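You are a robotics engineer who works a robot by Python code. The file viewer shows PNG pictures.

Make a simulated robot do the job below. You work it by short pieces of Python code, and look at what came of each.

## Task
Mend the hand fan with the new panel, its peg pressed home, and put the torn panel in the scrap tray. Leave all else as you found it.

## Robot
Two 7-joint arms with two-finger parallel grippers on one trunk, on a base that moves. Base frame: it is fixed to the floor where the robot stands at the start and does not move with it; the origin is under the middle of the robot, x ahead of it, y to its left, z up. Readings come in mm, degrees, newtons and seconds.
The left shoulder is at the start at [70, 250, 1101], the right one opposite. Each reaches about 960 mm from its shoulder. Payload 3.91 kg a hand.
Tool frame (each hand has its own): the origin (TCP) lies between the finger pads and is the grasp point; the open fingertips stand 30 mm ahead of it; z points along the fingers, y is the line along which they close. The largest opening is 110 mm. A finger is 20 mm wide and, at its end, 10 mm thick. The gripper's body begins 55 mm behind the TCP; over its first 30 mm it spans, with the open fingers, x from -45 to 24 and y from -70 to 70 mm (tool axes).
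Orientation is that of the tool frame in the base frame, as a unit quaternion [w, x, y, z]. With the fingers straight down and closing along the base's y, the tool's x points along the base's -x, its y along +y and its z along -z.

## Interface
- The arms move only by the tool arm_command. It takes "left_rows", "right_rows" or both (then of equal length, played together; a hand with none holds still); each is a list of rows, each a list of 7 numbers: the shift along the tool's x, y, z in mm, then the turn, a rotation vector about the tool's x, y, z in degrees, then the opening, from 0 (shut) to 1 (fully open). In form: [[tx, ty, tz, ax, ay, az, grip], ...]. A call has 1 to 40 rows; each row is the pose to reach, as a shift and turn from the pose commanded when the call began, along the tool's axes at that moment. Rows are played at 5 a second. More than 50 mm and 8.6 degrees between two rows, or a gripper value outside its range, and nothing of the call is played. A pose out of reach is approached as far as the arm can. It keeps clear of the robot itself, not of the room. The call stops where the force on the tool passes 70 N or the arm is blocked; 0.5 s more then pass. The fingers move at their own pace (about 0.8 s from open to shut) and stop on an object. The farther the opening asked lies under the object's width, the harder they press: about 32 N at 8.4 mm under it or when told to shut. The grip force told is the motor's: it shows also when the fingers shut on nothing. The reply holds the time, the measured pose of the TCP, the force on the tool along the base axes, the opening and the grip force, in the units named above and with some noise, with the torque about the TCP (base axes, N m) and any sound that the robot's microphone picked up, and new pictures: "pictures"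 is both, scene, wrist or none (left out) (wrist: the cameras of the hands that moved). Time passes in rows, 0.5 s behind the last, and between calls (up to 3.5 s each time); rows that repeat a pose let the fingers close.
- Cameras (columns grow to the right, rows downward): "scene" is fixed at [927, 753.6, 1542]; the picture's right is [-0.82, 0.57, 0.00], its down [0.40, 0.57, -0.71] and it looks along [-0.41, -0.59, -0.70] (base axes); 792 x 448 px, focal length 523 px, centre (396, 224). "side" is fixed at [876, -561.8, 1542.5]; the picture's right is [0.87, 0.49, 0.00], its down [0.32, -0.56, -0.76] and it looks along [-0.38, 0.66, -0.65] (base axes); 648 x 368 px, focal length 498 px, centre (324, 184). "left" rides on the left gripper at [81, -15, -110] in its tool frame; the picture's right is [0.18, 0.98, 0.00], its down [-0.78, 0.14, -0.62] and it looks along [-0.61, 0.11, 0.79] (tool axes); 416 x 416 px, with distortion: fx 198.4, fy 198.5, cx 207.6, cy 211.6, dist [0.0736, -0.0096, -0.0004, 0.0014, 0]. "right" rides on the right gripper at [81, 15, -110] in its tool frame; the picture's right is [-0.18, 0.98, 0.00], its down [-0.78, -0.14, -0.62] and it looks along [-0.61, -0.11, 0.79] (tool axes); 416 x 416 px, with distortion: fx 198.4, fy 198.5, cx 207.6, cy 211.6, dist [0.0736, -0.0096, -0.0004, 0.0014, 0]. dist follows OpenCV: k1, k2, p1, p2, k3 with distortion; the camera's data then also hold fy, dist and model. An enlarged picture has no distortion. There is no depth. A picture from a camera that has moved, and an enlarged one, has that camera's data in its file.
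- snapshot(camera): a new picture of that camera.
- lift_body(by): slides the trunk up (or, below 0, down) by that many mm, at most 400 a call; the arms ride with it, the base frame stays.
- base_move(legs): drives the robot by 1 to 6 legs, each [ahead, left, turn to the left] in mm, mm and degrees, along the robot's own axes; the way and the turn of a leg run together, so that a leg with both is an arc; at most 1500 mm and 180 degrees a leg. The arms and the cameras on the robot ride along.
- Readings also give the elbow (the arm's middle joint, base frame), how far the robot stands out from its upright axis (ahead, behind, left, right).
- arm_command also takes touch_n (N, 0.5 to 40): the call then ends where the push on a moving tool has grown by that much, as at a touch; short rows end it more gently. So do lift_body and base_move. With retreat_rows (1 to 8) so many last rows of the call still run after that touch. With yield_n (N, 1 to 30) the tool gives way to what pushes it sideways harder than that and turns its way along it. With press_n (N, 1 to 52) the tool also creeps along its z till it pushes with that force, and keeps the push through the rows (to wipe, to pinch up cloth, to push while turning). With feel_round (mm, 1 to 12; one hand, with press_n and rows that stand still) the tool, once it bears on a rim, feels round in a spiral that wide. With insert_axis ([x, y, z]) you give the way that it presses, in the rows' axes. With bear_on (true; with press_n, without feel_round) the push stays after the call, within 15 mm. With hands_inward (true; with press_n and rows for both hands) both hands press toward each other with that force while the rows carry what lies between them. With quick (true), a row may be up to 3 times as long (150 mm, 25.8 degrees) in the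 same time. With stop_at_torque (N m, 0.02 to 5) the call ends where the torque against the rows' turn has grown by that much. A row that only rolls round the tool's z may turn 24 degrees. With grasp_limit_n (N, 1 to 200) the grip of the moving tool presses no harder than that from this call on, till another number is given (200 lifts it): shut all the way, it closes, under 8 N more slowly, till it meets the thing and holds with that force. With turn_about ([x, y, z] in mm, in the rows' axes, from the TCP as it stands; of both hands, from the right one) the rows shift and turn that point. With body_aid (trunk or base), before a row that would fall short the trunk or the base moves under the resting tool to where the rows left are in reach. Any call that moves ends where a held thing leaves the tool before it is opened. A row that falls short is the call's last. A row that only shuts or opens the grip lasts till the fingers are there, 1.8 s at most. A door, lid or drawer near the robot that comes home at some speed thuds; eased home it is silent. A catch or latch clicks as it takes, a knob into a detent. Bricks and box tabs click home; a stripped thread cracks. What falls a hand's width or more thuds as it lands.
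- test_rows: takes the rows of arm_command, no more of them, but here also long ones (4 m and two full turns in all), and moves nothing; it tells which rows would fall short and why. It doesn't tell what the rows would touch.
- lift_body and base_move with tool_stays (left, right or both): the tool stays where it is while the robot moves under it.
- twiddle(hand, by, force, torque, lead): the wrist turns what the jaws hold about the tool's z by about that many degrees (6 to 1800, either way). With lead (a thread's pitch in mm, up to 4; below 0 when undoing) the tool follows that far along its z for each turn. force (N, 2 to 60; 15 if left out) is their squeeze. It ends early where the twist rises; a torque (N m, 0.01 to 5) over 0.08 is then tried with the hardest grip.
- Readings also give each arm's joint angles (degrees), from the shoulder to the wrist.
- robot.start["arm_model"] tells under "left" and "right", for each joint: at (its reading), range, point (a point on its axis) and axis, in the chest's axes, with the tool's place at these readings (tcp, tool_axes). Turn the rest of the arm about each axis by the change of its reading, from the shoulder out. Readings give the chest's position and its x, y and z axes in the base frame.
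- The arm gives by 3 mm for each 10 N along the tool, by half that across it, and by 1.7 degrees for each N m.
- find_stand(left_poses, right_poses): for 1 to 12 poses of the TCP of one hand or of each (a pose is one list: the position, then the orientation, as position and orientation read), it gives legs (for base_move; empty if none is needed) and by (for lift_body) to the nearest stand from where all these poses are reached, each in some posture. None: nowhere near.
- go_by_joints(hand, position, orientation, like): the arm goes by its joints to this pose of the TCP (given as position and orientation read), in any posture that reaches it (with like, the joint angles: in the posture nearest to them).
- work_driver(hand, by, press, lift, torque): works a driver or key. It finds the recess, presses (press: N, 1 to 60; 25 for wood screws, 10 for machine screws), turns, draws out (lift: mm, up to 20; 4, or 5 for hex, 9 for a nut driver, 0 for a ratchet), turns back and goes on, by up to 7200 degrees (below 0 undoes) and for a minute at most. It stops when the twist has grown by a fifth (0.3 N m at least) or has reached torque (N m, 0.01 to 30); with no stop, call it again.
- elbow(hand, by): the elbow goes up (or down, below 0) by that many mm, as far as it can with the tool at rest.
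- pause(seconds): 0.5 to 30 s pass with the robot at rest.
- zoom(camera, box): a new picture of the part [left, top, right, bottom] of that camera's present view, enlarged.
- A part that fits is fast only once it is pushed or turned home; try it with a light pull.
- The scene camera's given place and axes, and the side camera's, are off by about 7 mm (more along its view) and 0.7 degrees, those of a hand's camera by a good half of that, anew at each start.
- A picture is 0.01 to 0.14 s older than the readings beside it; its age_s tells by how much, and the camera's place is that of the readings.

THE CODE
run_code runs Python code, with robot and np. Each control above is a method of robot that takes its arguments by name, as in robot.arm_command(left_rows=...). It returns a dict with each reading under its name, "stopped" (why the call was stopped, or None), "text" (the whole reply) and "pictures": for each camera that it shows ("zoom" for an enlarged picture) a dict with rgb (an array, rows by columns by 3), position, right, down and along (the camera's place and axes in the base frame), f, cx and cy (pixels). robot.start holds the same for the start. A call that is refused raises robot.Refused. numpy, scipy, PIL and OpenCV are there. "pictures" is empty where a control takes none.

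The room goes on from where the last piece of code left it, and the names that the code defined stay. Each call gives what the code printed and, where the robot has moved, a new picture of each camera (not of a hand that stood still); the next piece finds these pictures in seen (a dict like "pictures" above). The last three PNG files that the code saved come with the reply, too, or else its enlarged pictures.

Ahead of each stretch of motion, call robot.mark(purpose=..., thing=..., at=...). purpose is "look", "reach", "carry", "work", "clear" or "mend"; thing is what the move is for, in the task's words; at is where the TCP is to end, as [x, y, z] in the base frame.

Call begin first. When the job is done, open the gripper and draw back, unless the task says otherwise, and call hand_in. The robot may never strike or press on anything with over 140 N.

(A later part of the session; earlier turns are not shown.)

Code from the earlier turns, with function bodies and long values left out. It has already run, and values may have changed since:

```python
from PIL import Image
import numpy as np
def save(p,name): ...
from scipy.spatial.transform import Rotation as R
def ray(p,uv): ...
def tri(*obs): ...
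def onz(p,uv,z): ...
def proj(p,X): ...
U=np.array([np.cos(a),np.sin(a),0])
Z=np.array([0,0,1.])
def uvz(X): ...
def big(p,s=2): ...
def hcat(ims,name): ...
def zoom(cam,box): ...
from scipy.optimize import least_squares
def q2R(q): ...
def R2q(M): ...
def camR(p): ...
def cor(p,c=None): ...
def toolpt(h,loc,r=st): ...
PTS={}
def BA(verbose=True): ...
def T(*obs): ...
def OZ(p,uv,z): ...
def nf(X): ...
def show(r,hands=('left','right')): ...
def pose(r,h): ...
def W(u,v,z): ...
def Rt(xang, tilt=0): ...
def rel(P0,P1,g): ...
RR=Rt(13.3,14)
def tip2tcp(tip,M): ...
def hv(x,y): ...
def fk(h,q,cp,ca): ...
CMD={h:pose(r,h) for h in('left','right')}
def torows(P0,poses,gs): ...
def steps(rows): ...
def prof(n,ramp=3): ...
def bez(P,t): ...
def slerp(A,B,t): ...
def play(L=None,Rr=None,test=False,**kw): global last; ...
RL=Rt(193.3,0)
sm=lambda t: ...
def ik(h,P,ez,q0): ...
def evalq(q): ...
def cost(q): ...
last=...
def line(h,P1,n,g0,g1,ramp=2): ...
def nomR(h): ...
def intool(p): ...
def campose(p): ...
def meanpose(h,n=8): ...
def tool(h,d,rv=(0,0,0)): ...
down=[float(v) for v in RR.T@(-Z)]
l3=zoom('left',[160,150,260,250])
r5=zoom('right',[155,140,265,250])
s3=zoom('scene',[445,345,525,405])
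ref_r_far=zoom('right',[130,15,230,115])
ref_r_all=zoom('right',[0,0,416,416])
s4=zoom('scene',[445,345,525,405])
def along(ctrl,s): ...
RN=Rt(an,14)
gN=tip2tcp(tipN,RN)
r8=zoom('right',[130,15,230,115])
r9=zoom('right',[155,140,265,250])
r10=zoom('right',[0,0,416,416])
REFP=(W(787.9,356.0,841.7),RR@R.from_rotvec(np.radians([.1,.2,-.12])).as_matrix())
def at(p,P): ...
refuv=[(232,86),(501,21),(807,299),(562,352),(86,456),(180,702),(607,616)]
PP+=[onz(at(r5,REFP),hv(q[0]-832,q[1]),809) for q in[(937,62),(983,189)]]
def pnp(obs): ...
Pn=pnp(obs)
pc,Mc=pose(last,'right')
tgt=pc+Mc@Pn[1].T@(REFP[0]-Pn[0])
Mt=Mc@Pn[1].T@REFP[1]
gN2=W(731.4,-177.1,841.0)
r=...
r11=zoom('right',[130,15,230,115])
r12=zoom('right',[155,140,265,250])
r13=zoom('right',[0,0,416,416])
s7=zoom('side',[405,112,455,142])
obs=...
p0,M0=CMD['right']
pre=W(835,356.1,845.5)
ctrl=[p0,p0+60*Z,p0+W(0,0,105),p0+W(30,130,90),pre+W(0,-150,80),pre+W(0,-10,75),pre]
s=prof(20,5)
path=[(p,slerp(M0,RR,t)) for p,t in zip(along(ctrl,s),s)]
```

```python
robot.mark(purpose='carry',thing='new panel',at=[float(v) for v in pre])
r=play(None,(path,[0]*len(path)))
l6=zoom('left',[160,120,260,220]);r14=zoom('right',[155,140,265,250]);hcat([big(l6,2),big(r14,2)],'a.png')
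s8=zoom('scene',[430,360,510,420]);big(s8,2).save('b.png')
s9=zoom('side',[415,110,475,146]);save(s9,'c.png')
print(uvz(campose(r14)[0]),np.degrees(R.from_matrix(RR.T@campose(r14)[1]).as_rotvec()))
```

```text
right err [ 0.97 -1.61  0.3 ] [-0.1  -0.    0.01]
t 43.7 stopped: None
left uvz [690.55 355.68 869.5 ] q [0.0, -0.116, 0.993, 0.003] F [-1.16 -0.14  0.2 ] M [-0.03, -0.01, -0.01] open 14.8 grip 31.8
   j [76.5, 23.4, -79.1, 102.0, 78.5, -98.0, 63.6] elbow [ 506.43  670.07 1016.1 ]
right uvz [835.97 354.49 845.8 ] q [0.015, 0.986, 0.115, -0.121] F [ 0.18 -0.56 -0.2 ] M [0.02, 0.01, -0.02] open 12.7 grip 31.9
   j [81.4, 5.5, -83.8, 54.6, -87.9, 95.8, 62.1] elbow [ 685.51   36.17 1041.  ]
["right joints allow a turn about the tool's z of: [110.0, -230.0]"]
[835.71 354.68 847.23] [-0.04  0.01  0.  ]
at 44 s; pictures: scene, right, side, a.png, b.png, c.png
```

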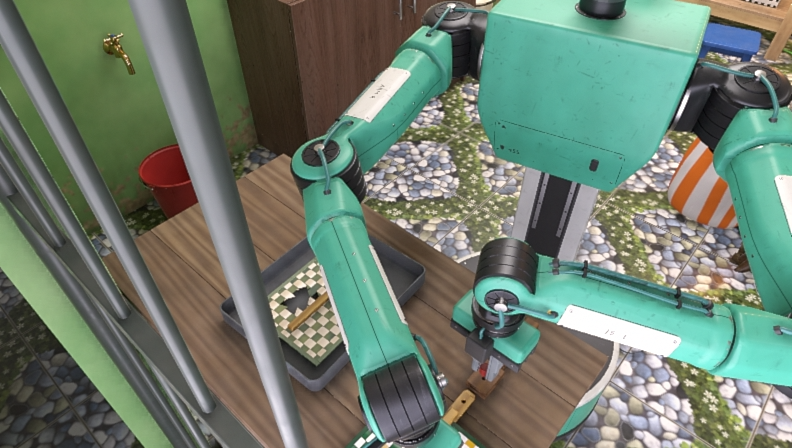

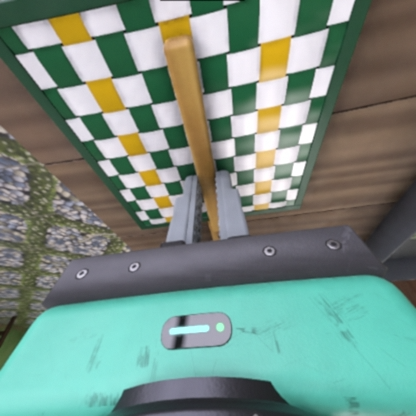

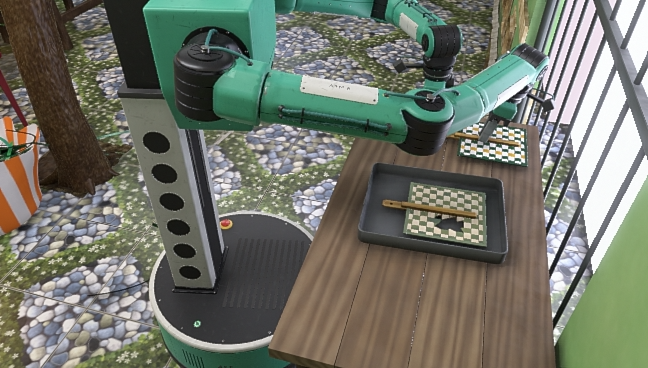

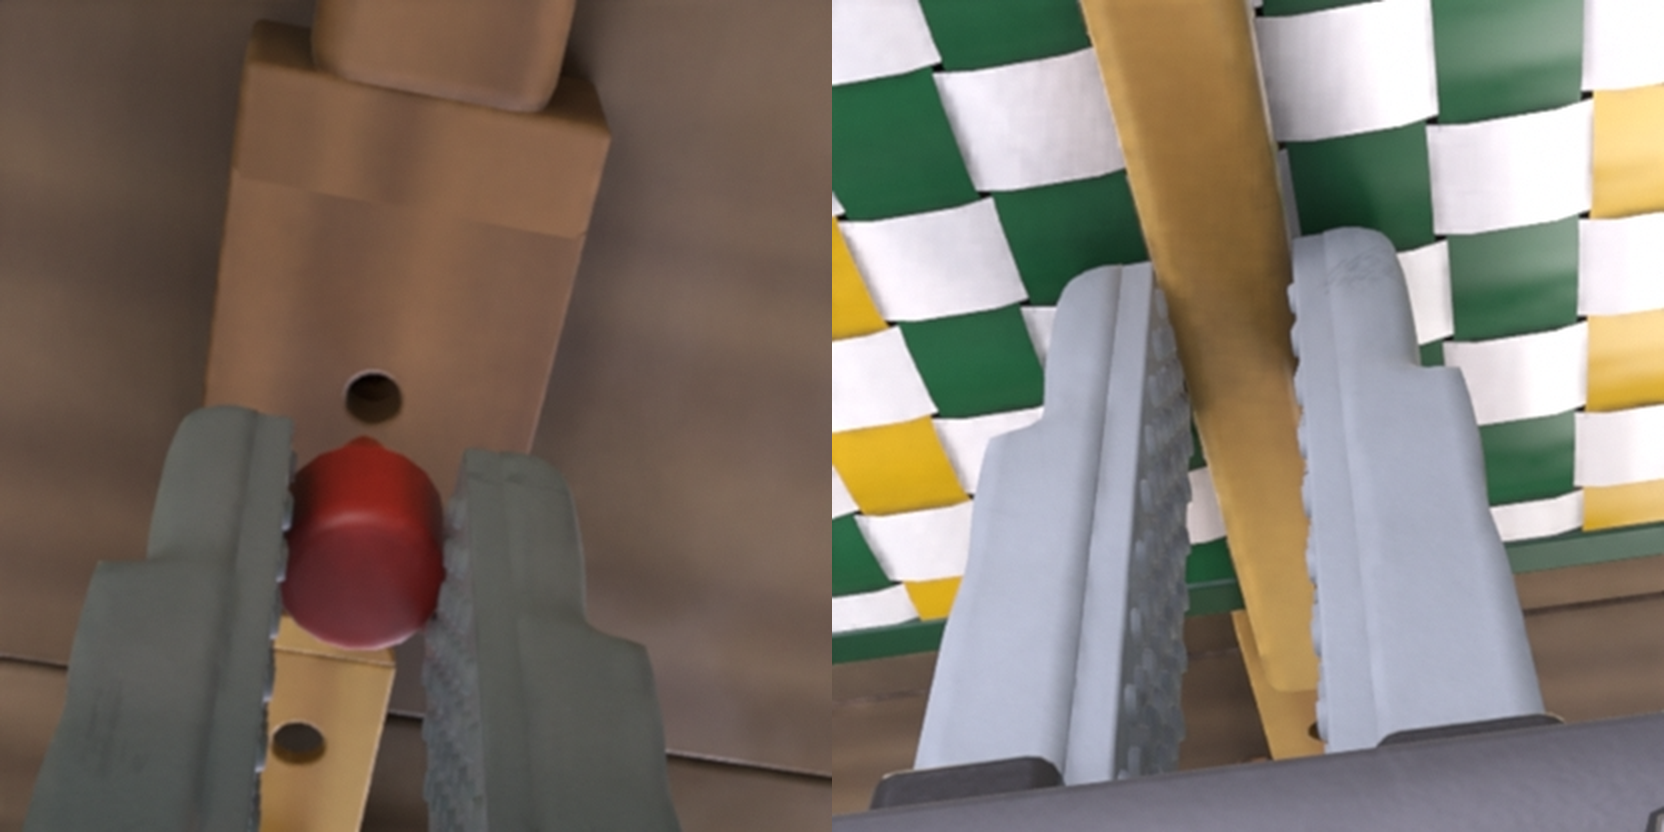

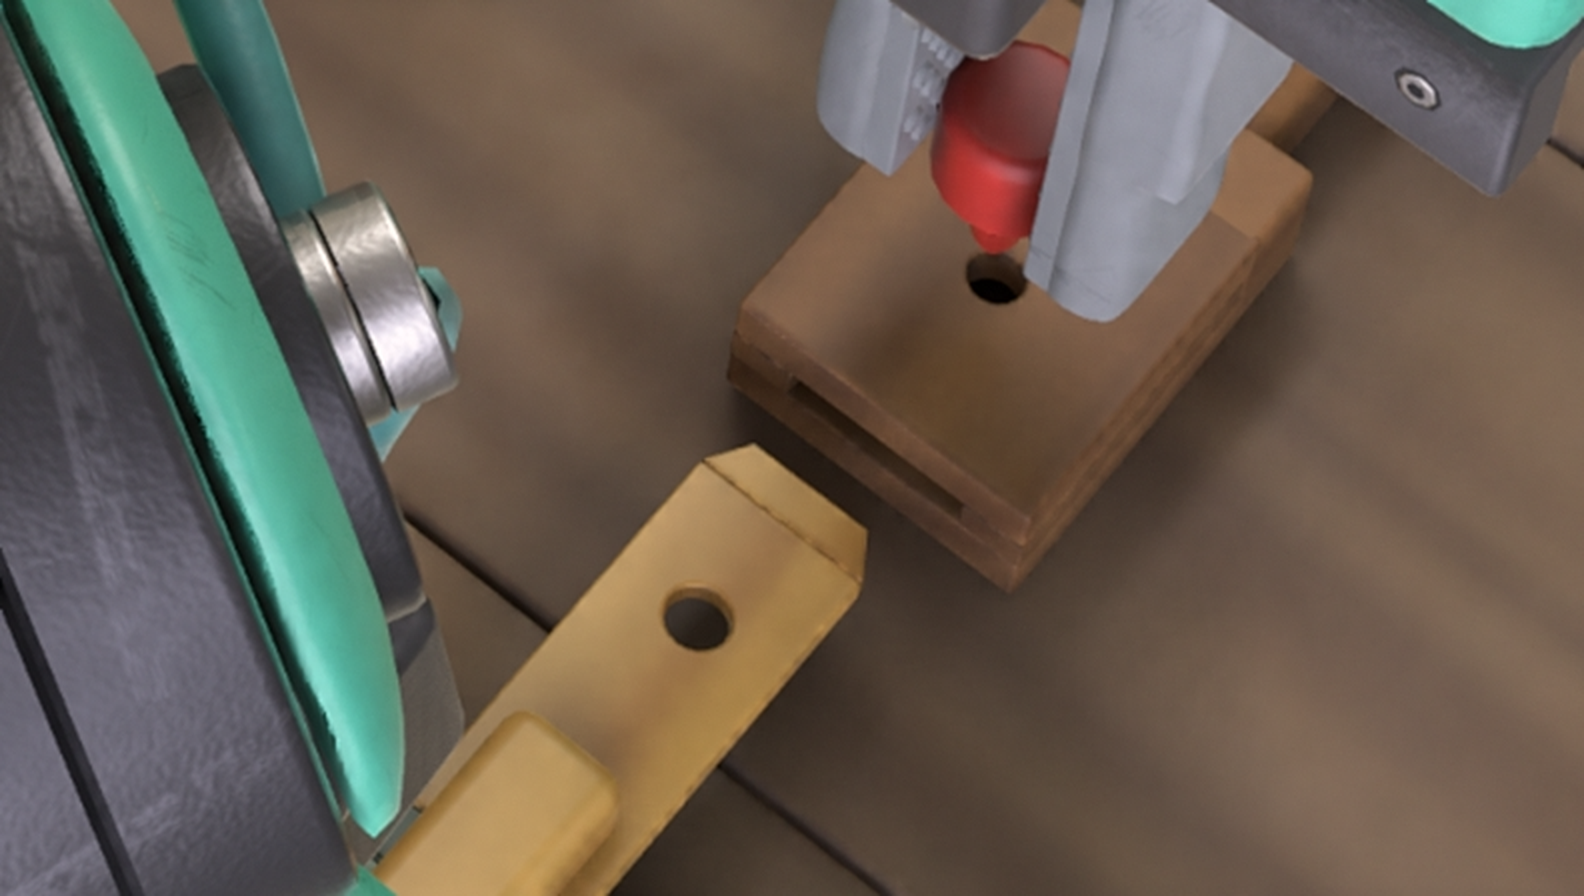

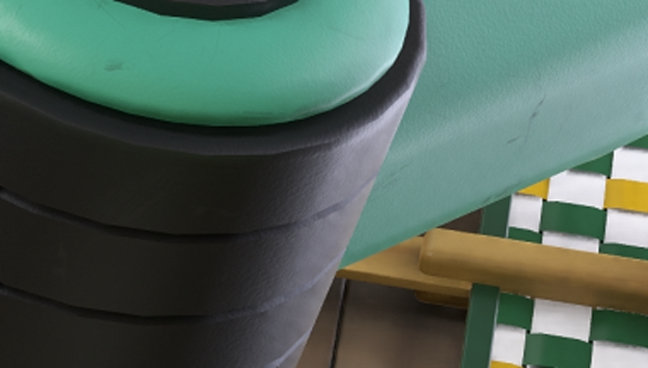

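```python
for n_,a_,b_ in [('tongue hole',(299,742),(698,616)),('socket hole',(374,396),(996,277)),('tongue c+',(393,667),(860,586)),('tip',(365,441),(994,249))]:
    X,e=T((l6,hv(*a_)),(s8,hv(*b_)));print(n_,uvz(X),e)
def onu(p,uv,u):
    o,d=ray(cor(p),uv);return o+d*(u-o@U)/(d@U)
for q in [(741,307),(1032,519),(727,380),(1011,592),(793,376),(789,394),(963,503),(959,519)]: print(q,uvz(onu(s8,hv(*q),711)))
X,e=T((l6,hv(299,742)),(s8,hv(698,616)))
for q in [(704,461),(860,586),(753,444),(867,531),(470,728),(612,893)]: print(q,uvz(OZ(s8,hv(*q),X[2])))
```

```text
tongue hole [739.45 355.84 813.86] [0.4 0.4]
socket hole [689.99 356.89 815.2 ] [0.37 0.37]
tongue c+ [726.03 365.69 813.51] [0.17 0.17]
tip [691.51 356.47 822.51] [0.17 0.17]
(741, 307) [711.   339.44 816.82]
(1032, 519) [711.   375.14 817.92]
(727, 380) [711.   339.35 801.74]
(1011, 592) [711.   374.78 802.25]
(793, 376) [711.   346.59 811.47]
(789, 394) [711.   346.53 807.7 ]
(963, 503) [711.   367.63 811.64]
(959, 519) [711.   367.59 808.27]
(704, 461) [725.73 345.99 813.86]
(860, 586) [726.24 365.6  813.86]
(753, 444) [720.95 348.58 813.86]
(867, 531) [720.98 362.68 813.86]
(470, 728) [763.84 345.7  813.86]
(612, 893) [768.   366.22 813.86]
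at 44 s; pictures: none, as the robot has not moved
```

```python
p0=W(835.9,354.6,845.9);CMD['right']=(p0,RR)
robot.mark(purpose='work',thing='new panel',at=[float(v) for v in W(786.6,355.6,841.8)])
r=play(None,([(p0+W(-1.5,0.7,-2.3),RR),(p0+W(-5,1.0,-3.8),RR)],[0,0]))
CMD['right']=(p0+W(-5,1.0,-3.8),RR)
r=play(None,line('right',(p0+W(-24,1.0,-3.8),RR),6,0,0,1),press_n=2,insert_axis=down)
l7=zoom('left',[160,120,260,220]);r15=zoom('right',[155,140,265,250]);hcat([big(l7,2),big(r15,2)],'a.png')
s10=zoom('scene',[430,360,510,420]);big(s10,2).save('b.png')
```

```text
right err [ 0.38 -0.1  -0.2 ] [ 0.04 -0.11  0.1 ]
t 44.4 stopped: None
left uvz [690.55 355.68 869.6 ] q [0.001, -0.116, 0.993, 0.003] F [ 0.17  0.27 -0.1 ] M [0.03, -0.02, -0.03] open 14.8 grip 32.0
   j [76.5, 23.4, -79.1, 102.0, 78.5, -98.0, 63.6] elbow [ 506.43  670.07 1016.1 ]
right uvz [831.28 355.5  841.9 ] q [0.014, 0.986, 0.114, -0.122] F [-0.07  0.12 -1.6 ] M [0.0, -0.01, -0.03] open 12.7 grip 31.5
   j [81.1, 5.8, -83.9, 55.8, -88.0, 95.5, 63.0] elbow [ 686.39   35.14 1039.2 ]
["right joints allow a turn about the tool's z of: [110.0, -230.0]"]
right err [ 0.64  0.63 -1.5 ] [-0.    0.12 -0.  ]
t 45.9 stopped: None
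left uvz [690.64 355.66 869.4 ] q [0.0, -0.116, 0.993, 0.003] F [ 0.06  0.7  -0.8 ] M [-0.02, 0.05, 0.0] open 14.8 grip 32.2
   j [76.5, 23.4, -79.1, 102.0, 78.5, -98.0, 63.5] elbow [ 506.43  670.07 1016.1 ]
right uvz [812.54 356.23 840.6 ] q [0.014, 0.986, 0.115, -0.12] F [-0.26 -0.25  0.6 ] M [0.05, -0.11, 0.01] open 12.7 grip 31.8
   j [80.5, 7.4, -84.0, 60.9, -88.0, 95.0, 66.5] elbow [ 686.11   25.24 1038.4 ]
["right joints allow a turn about the tool's z of: [100.0, -230.0]"]
at 46 s; pictures: scene, right, side, a.png, b.png
```

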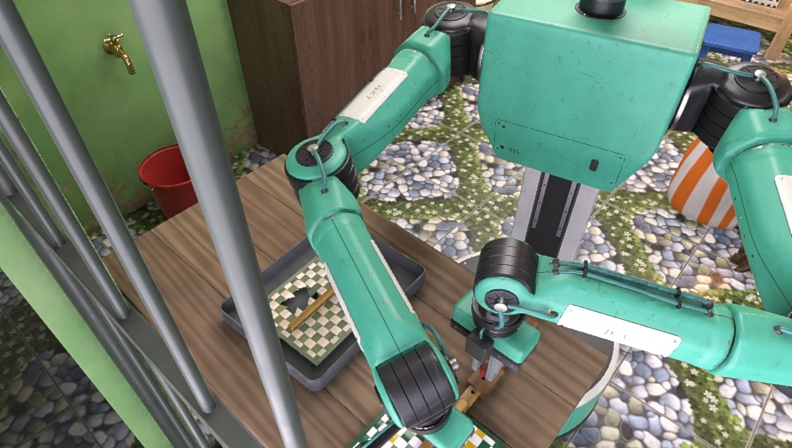

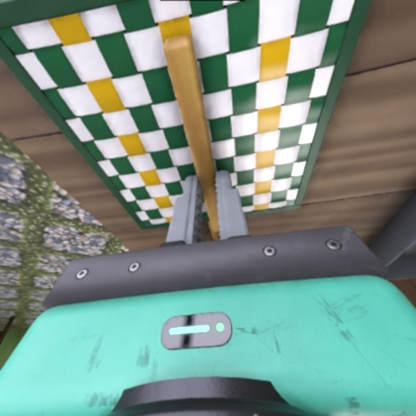

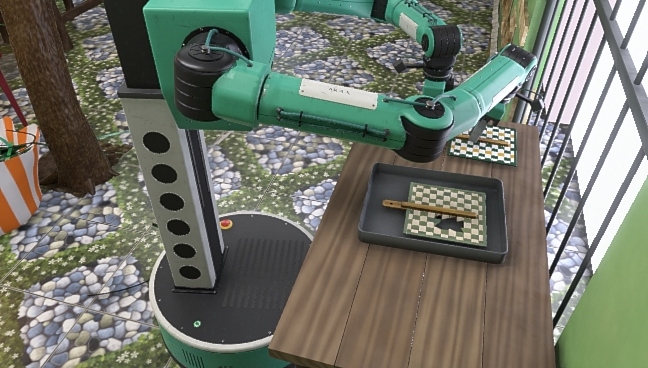

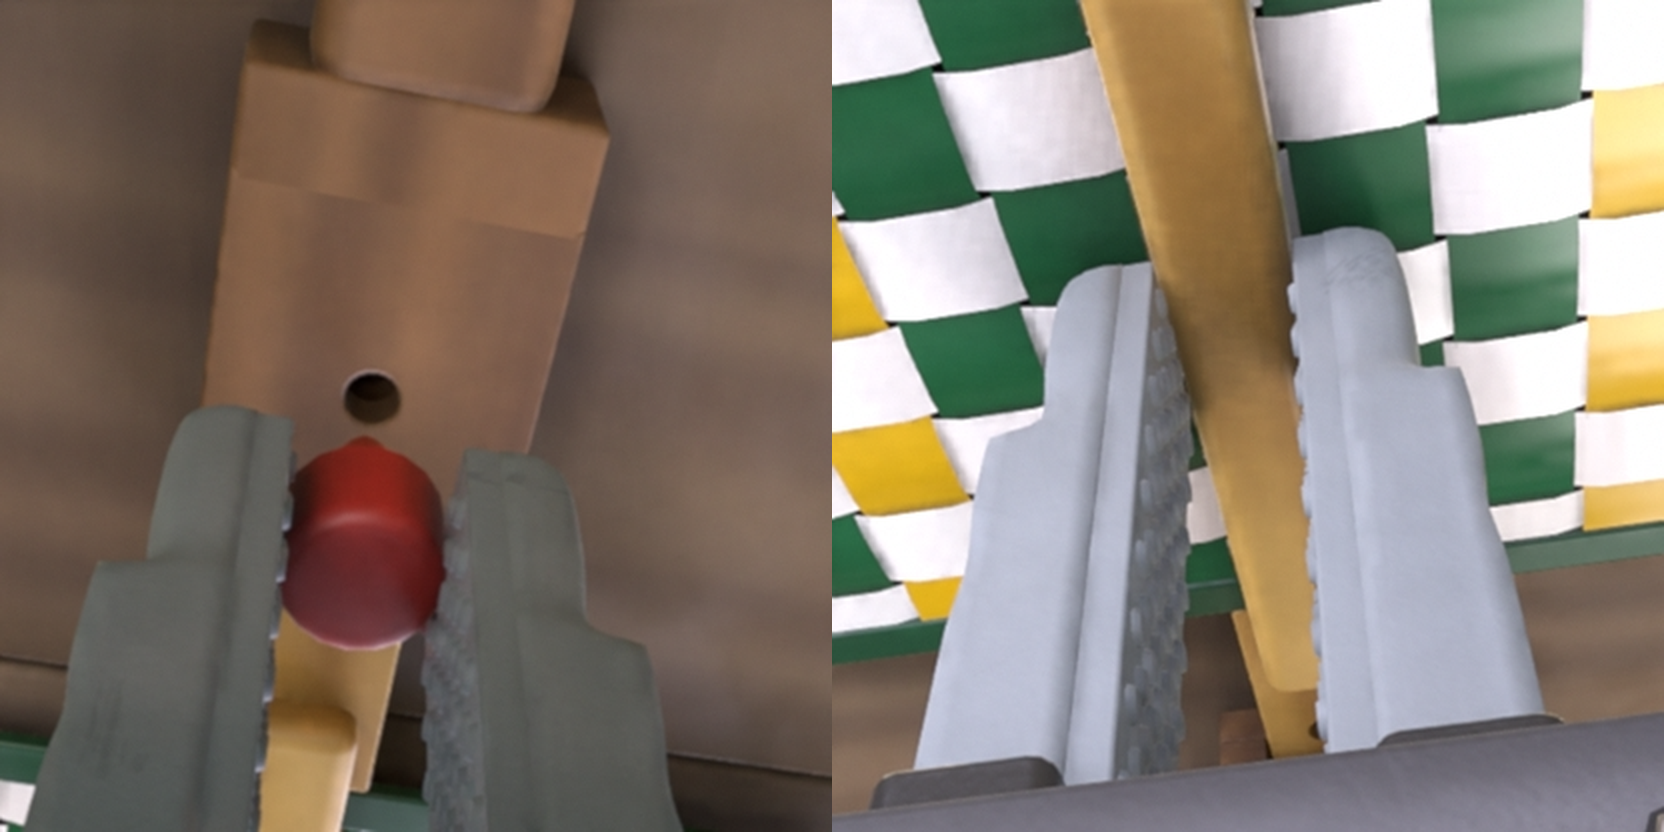

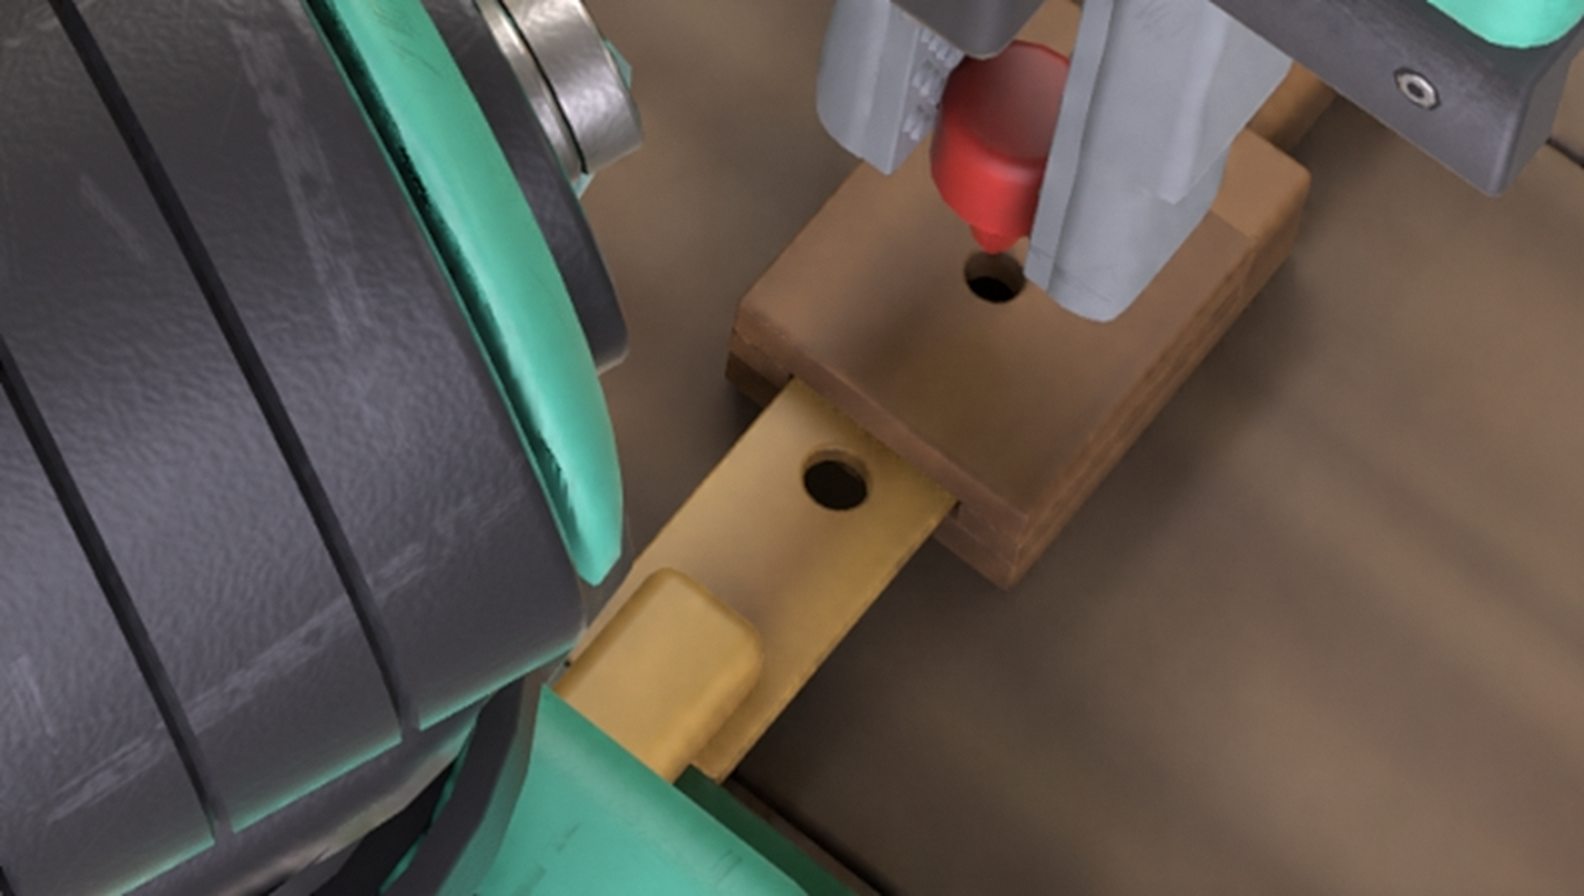

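```python
th=uvz(OZ(s10,hv(836,479),809.2));sh=uvz(OZ(s10,hv(993.5,276),815.2));print(th,sh)
d=th[0]-sh[0]
p0=CMD['right'][0];CMD['right']=(p0,RR)
r=play(None,line('right',(p0-d*U,RR),7,0,0,2),press_n=2,insert_axis=down)
l8=zoom('left',[160,120,260,220]);r16=zoom('right',[155,140,265,250]);hcat([big(l8,2),big(r16,2)],'a.png')
s11=zoom('scene',[445,345,525,405]);hcat([big(s11,1),big(s4,1)],'b.png')
l9=zoom('left',[185,152,225,192]);im=np.clip((l9['rgb']/255.)**0.6*300,0,255);Image.fromarray(im.astype(np.uint8)).resize((832,832)).save('c.png')
```

```text
[716.18 355.98 809.2 ] [690.16 356.28 815.2 ]
right err [-0.39  0.9   0.2 ] [-0.    0.12 -0.  ]
t 47.8 stopped: None
left uvz [690.55 355.68 869.6 ] q [0.001, -0.116, 0.993, 0.003] F [-0.33 -0.54  0.5 ] M [0.01, 0.0, 0.01] open 14.8 grip 31.8
   j [76.5, 23.4, -79.1, 102.0, 78.5, -98.0, 63.5] elbow [ 506.43  670.07 1016.1 ]
right uvz [786.14 357.13 840.8 ] q [0.014, 0.986, 0.115, -0.12] F [1.67 0.53 2.4 ] M [0.02, -0.03, 0.02] open 12.7 grip 31.7
   j [79.9, 9.2, -84.0, 67.3, -87.9, 94.6, 71.1] elbow [ 686.53   13.12 1033.1 ]
["right joints allow a turn about the tool's z of: [100.0, -240.0]"]
at 48 s; pictures: scene, right, side, a.png, b.png, c.png
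```

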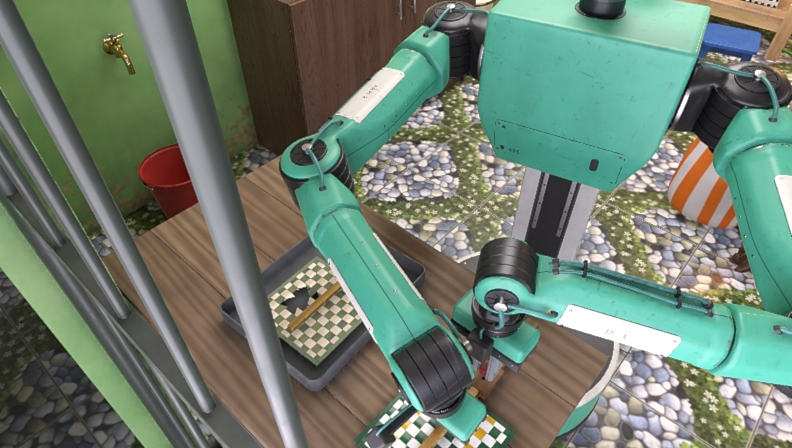

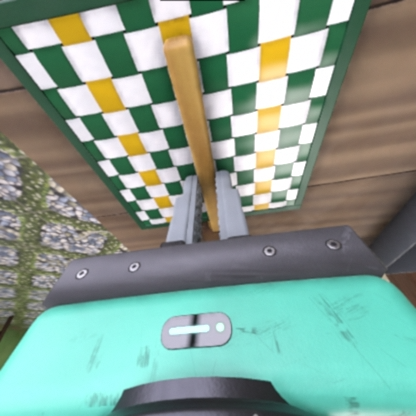

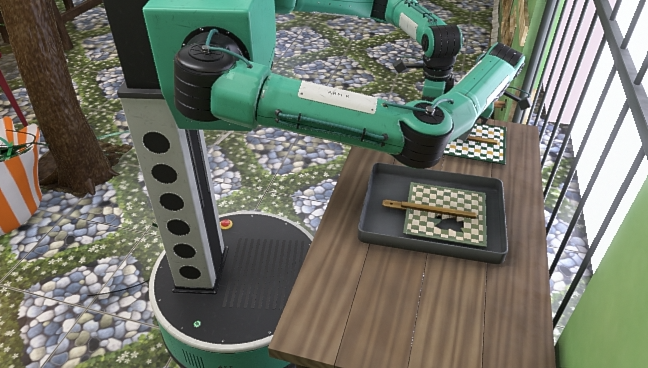

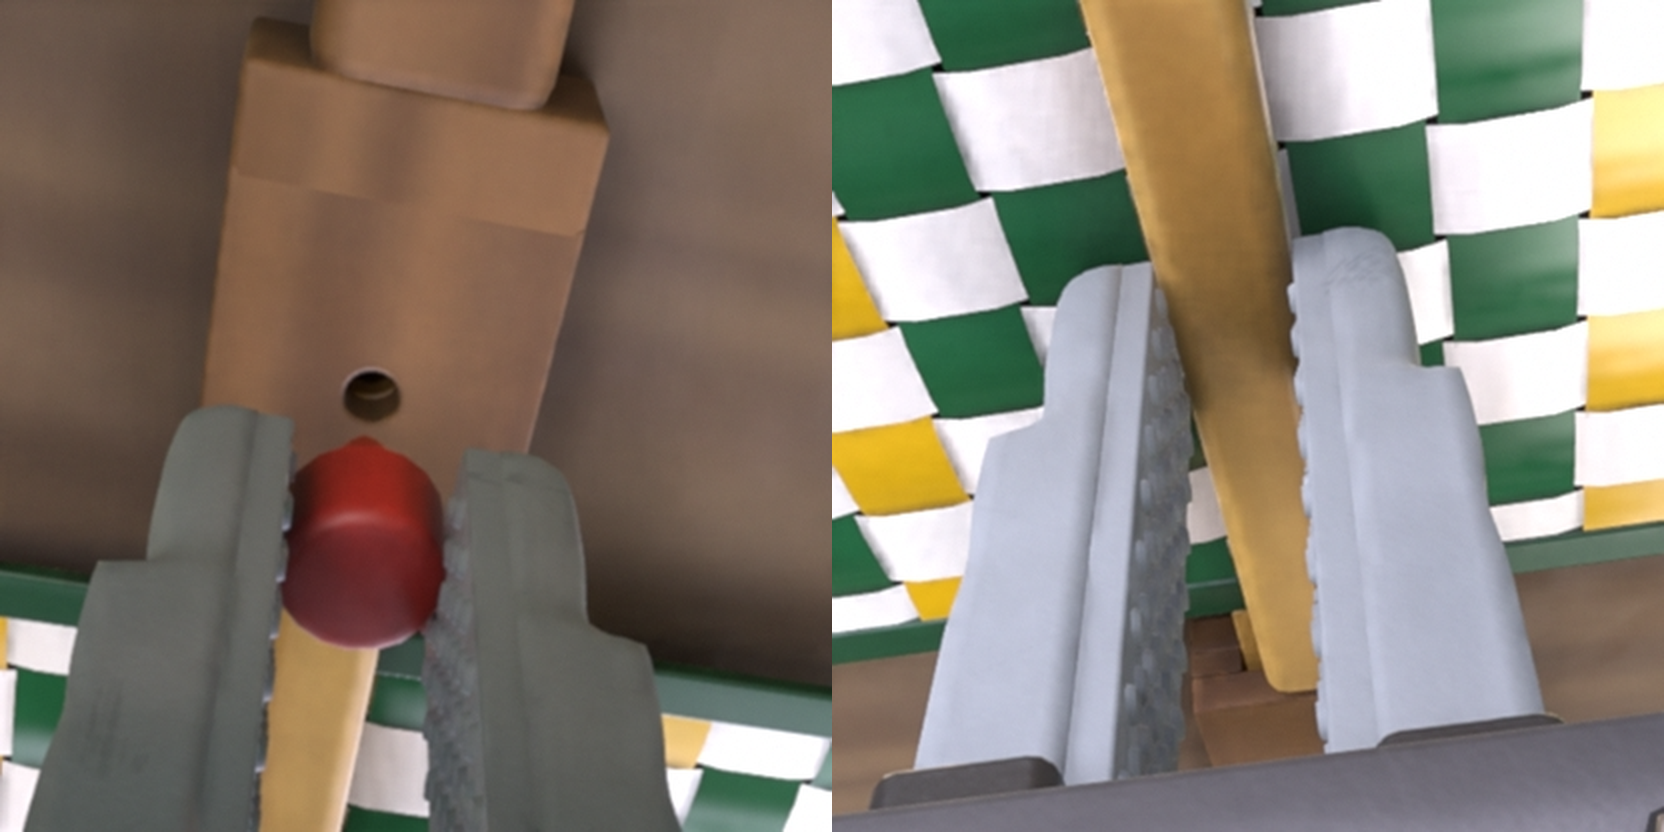

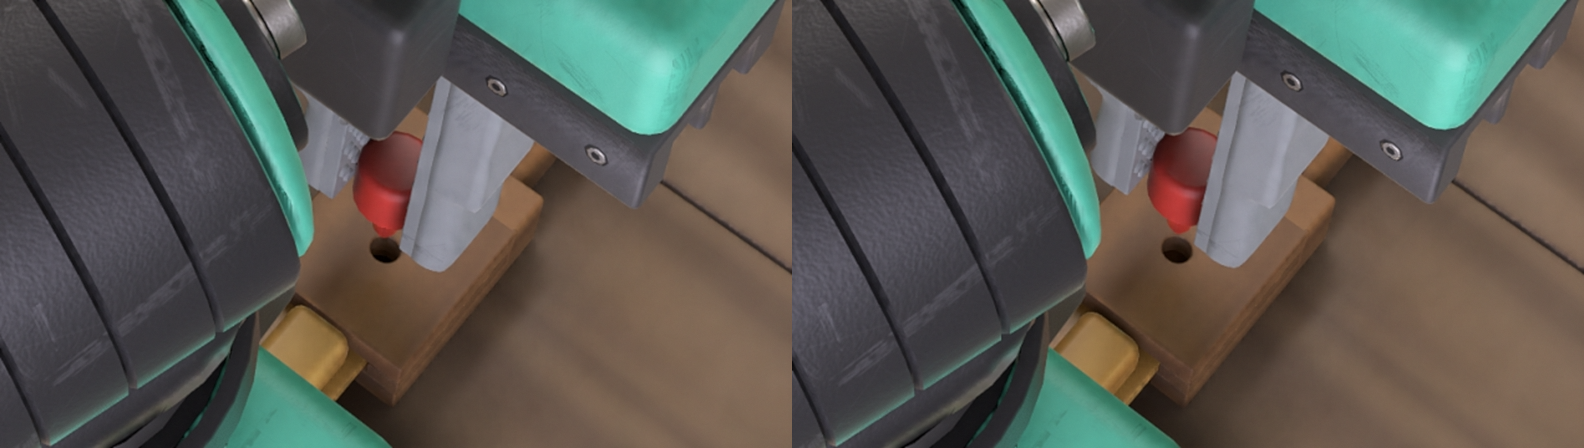

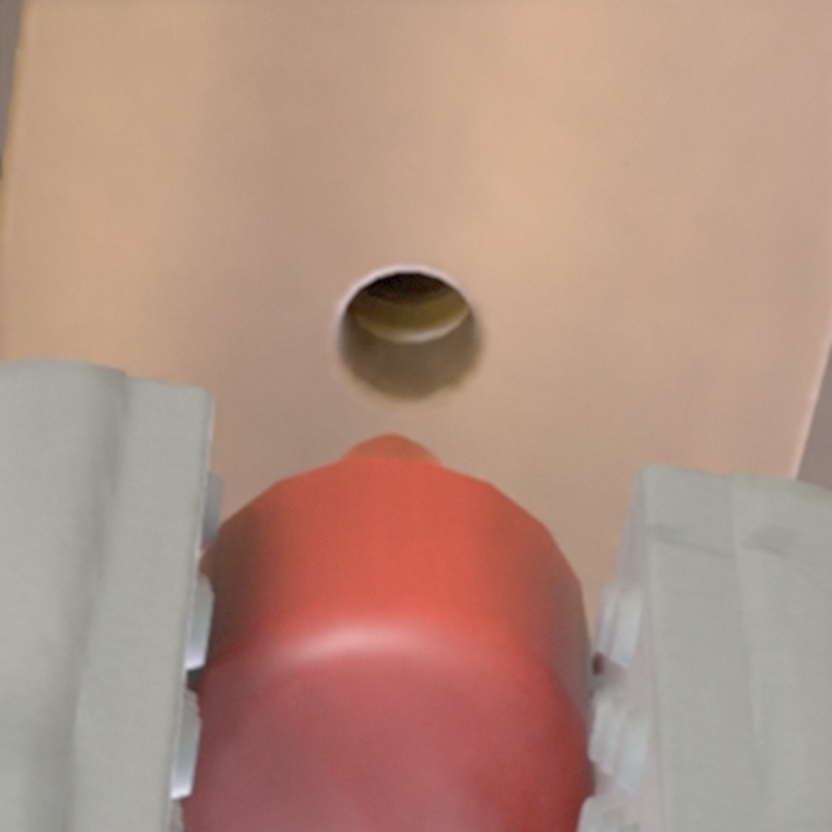

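```python
p0=W(690.55,355.68,869.55);CMD['left']=(p0,RL)
robot.mark(purpose='work',thing='peg',at=[float(v) for v in p0+W(-1.8,.3,-22.5)])
pts=[(-1.1,.2,-2.5),(-1.75,.3,-5.5),(-1.75,.3,-9),(-1.75,.3,-12.5),(-1.75,.3,-16),(-1.75,.3,-18.5)]
r=play(([(p0+W(*q),RL) for q in pts],[0]*len(pts)),None,touch_n=6)
l10=zoom('left',[160,150,260,250]);hcat([big(l10,2),big(l3,2)],'a.png')
s12=zoom('scene',[445,345,525,405]);hcat([big(s12,1),big(s3,1)],'b.png')
```

```text
left err [ 1.41 -0.43  1.95] [-0.33 -0.15 -0.03]
t 49.4 stopped: None
left uvz [690.21 355.55 853.  ] q [0.001, -0.116, 0.993, 0.003] F [0.54 1.41 3.8 ] M [0.08, 0.02, 0.01] open 14.8 grip 31.8
   j [75.1, 23.6, -79.9, 102.0, 76.9, -96.8, 63.3] elbow [ 503.68  676.27 1006.7 ]
right uvz [786.04 357.15 840.8 ] q [0.014, 0.986, 0.115, -0.12] F [0.82 0.42 2.6 ] M [0.0, -0.05, 0.0] open 12.7 grip 32.2
   j [79.9, 9.2, -84.0, 67.3, -87.9, 94.6, 71.1] elbow [ 686.53   13.12 1033.1 ]
["left joints allow a turn about the tool's z of: [170.0, -110.0]"]
at 49 s; pictures: scene, left, side, a.png, b.png
```

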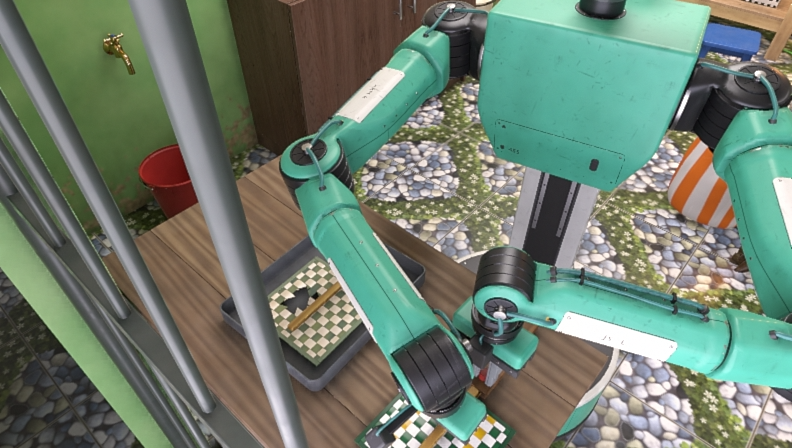

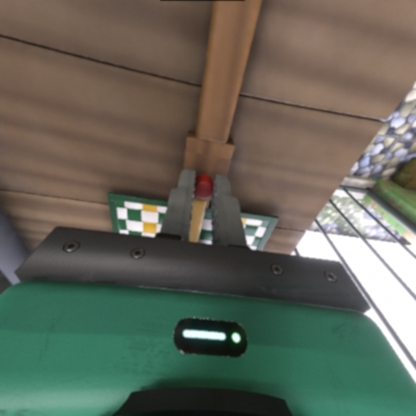

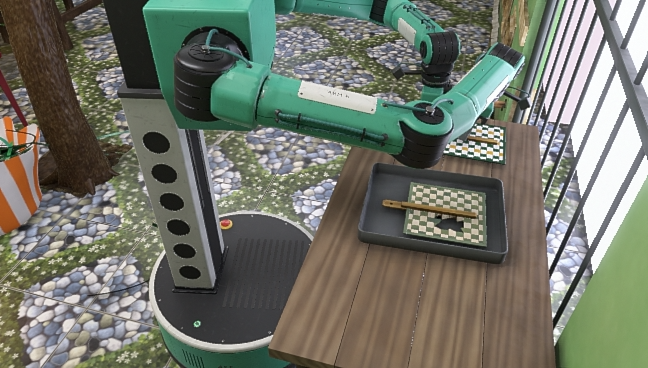

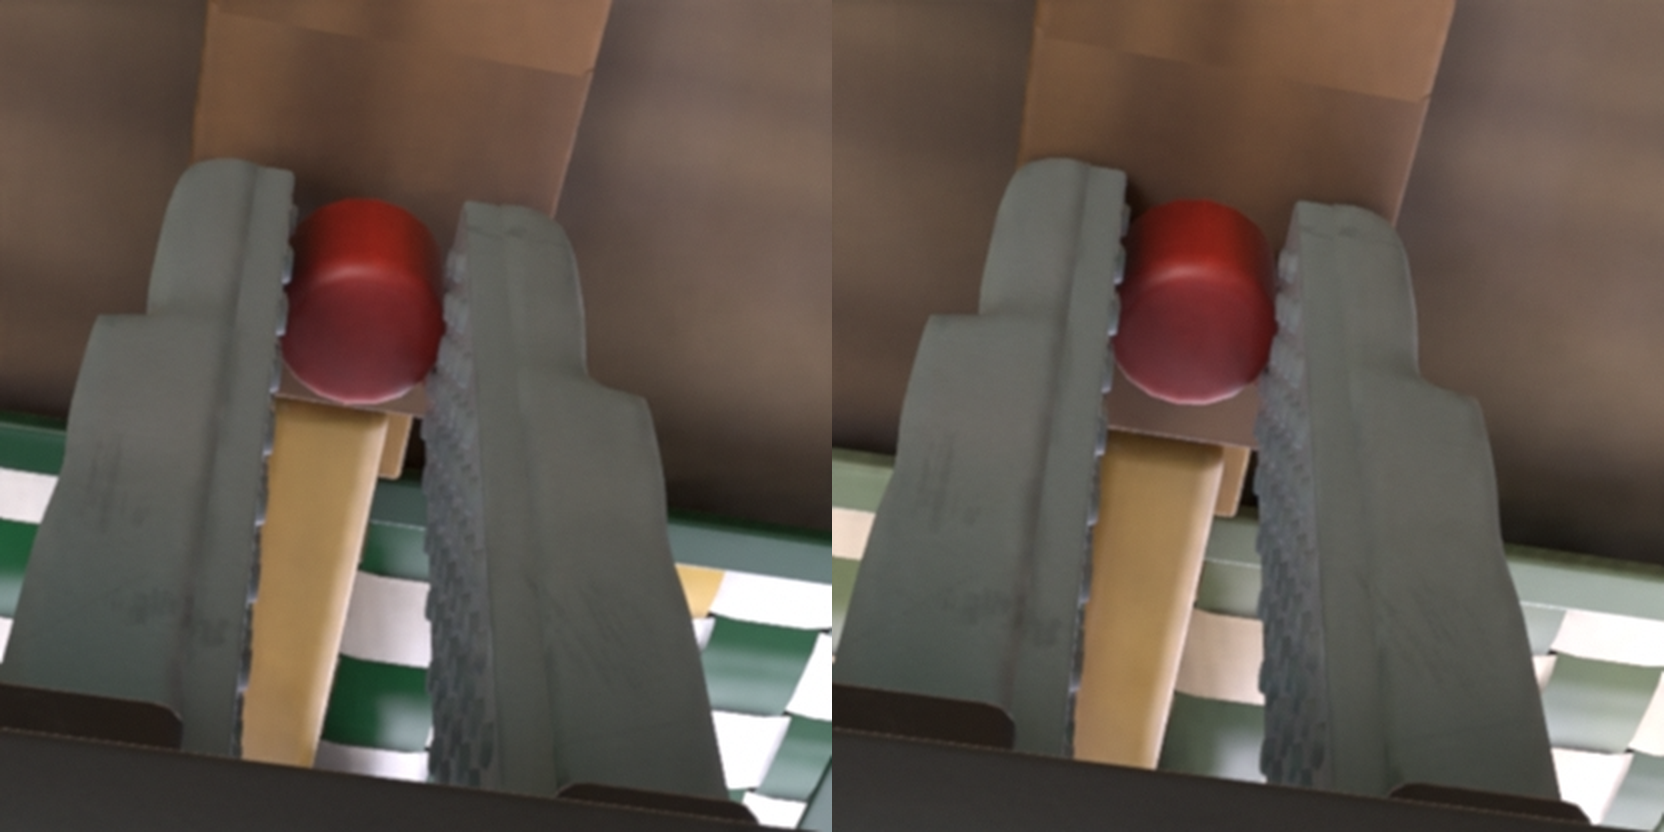

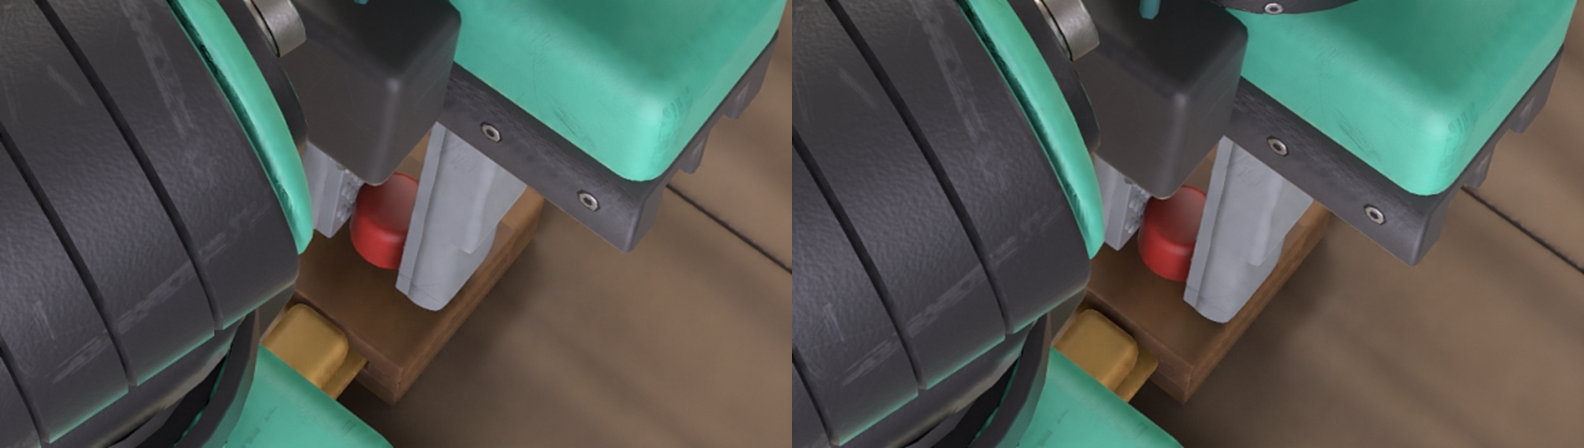

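```python
robot.mark(purpose='work',thing='peg',at=[float(v) for v in W(690.2,355.6,847.0)])
r=play(([CMD['left']]*6,[0]*6),None,press_n=25)
l11=zoom('left',[160,150,260,250]);hcat([big(l11,2),big(l3,2)],'a.png')
s13=zoom('scene',[445,345,525,405]);hcat([big(s13,1),big(s3,1)],'b.png')
```

```text
left err [-0.08  0.53 -7.3 ] [ 0.14 -0.21  0.11]
t 50.8 stopped: None
left uvz [690.13 356.09 845.7 ] q [0.003, -0.115, 0.993, 0.002] F [-1.81  1.46 24.9 ] M [0.01, 0.08, -0.02] open 14.8 grip 32.1
   j [74.4, 23.7, -80.1, 101.7, 76.1, -96.2, 63.0] elbow [ 502.54  674.89 1004.  ]
right uvz [786.07 356.83 840.8 ] q [0.015, 0.986, 0.114, -0.12] F [3.48 0.82 3.  ] M [0.01, 0.0, -0.06] open 12.7 grip 32.0
   j [79.8, 9.1, -84.0, 66.9, -87.9, 94.5, 70.9] elbow [ 685.87   15.53 1031.1 ]
["left joints allow a turn about the tool's z of: [230.0, -110.0]", 'heard: snap']
at 51 s; pictures: scene, left, side, a.png, b.png
```

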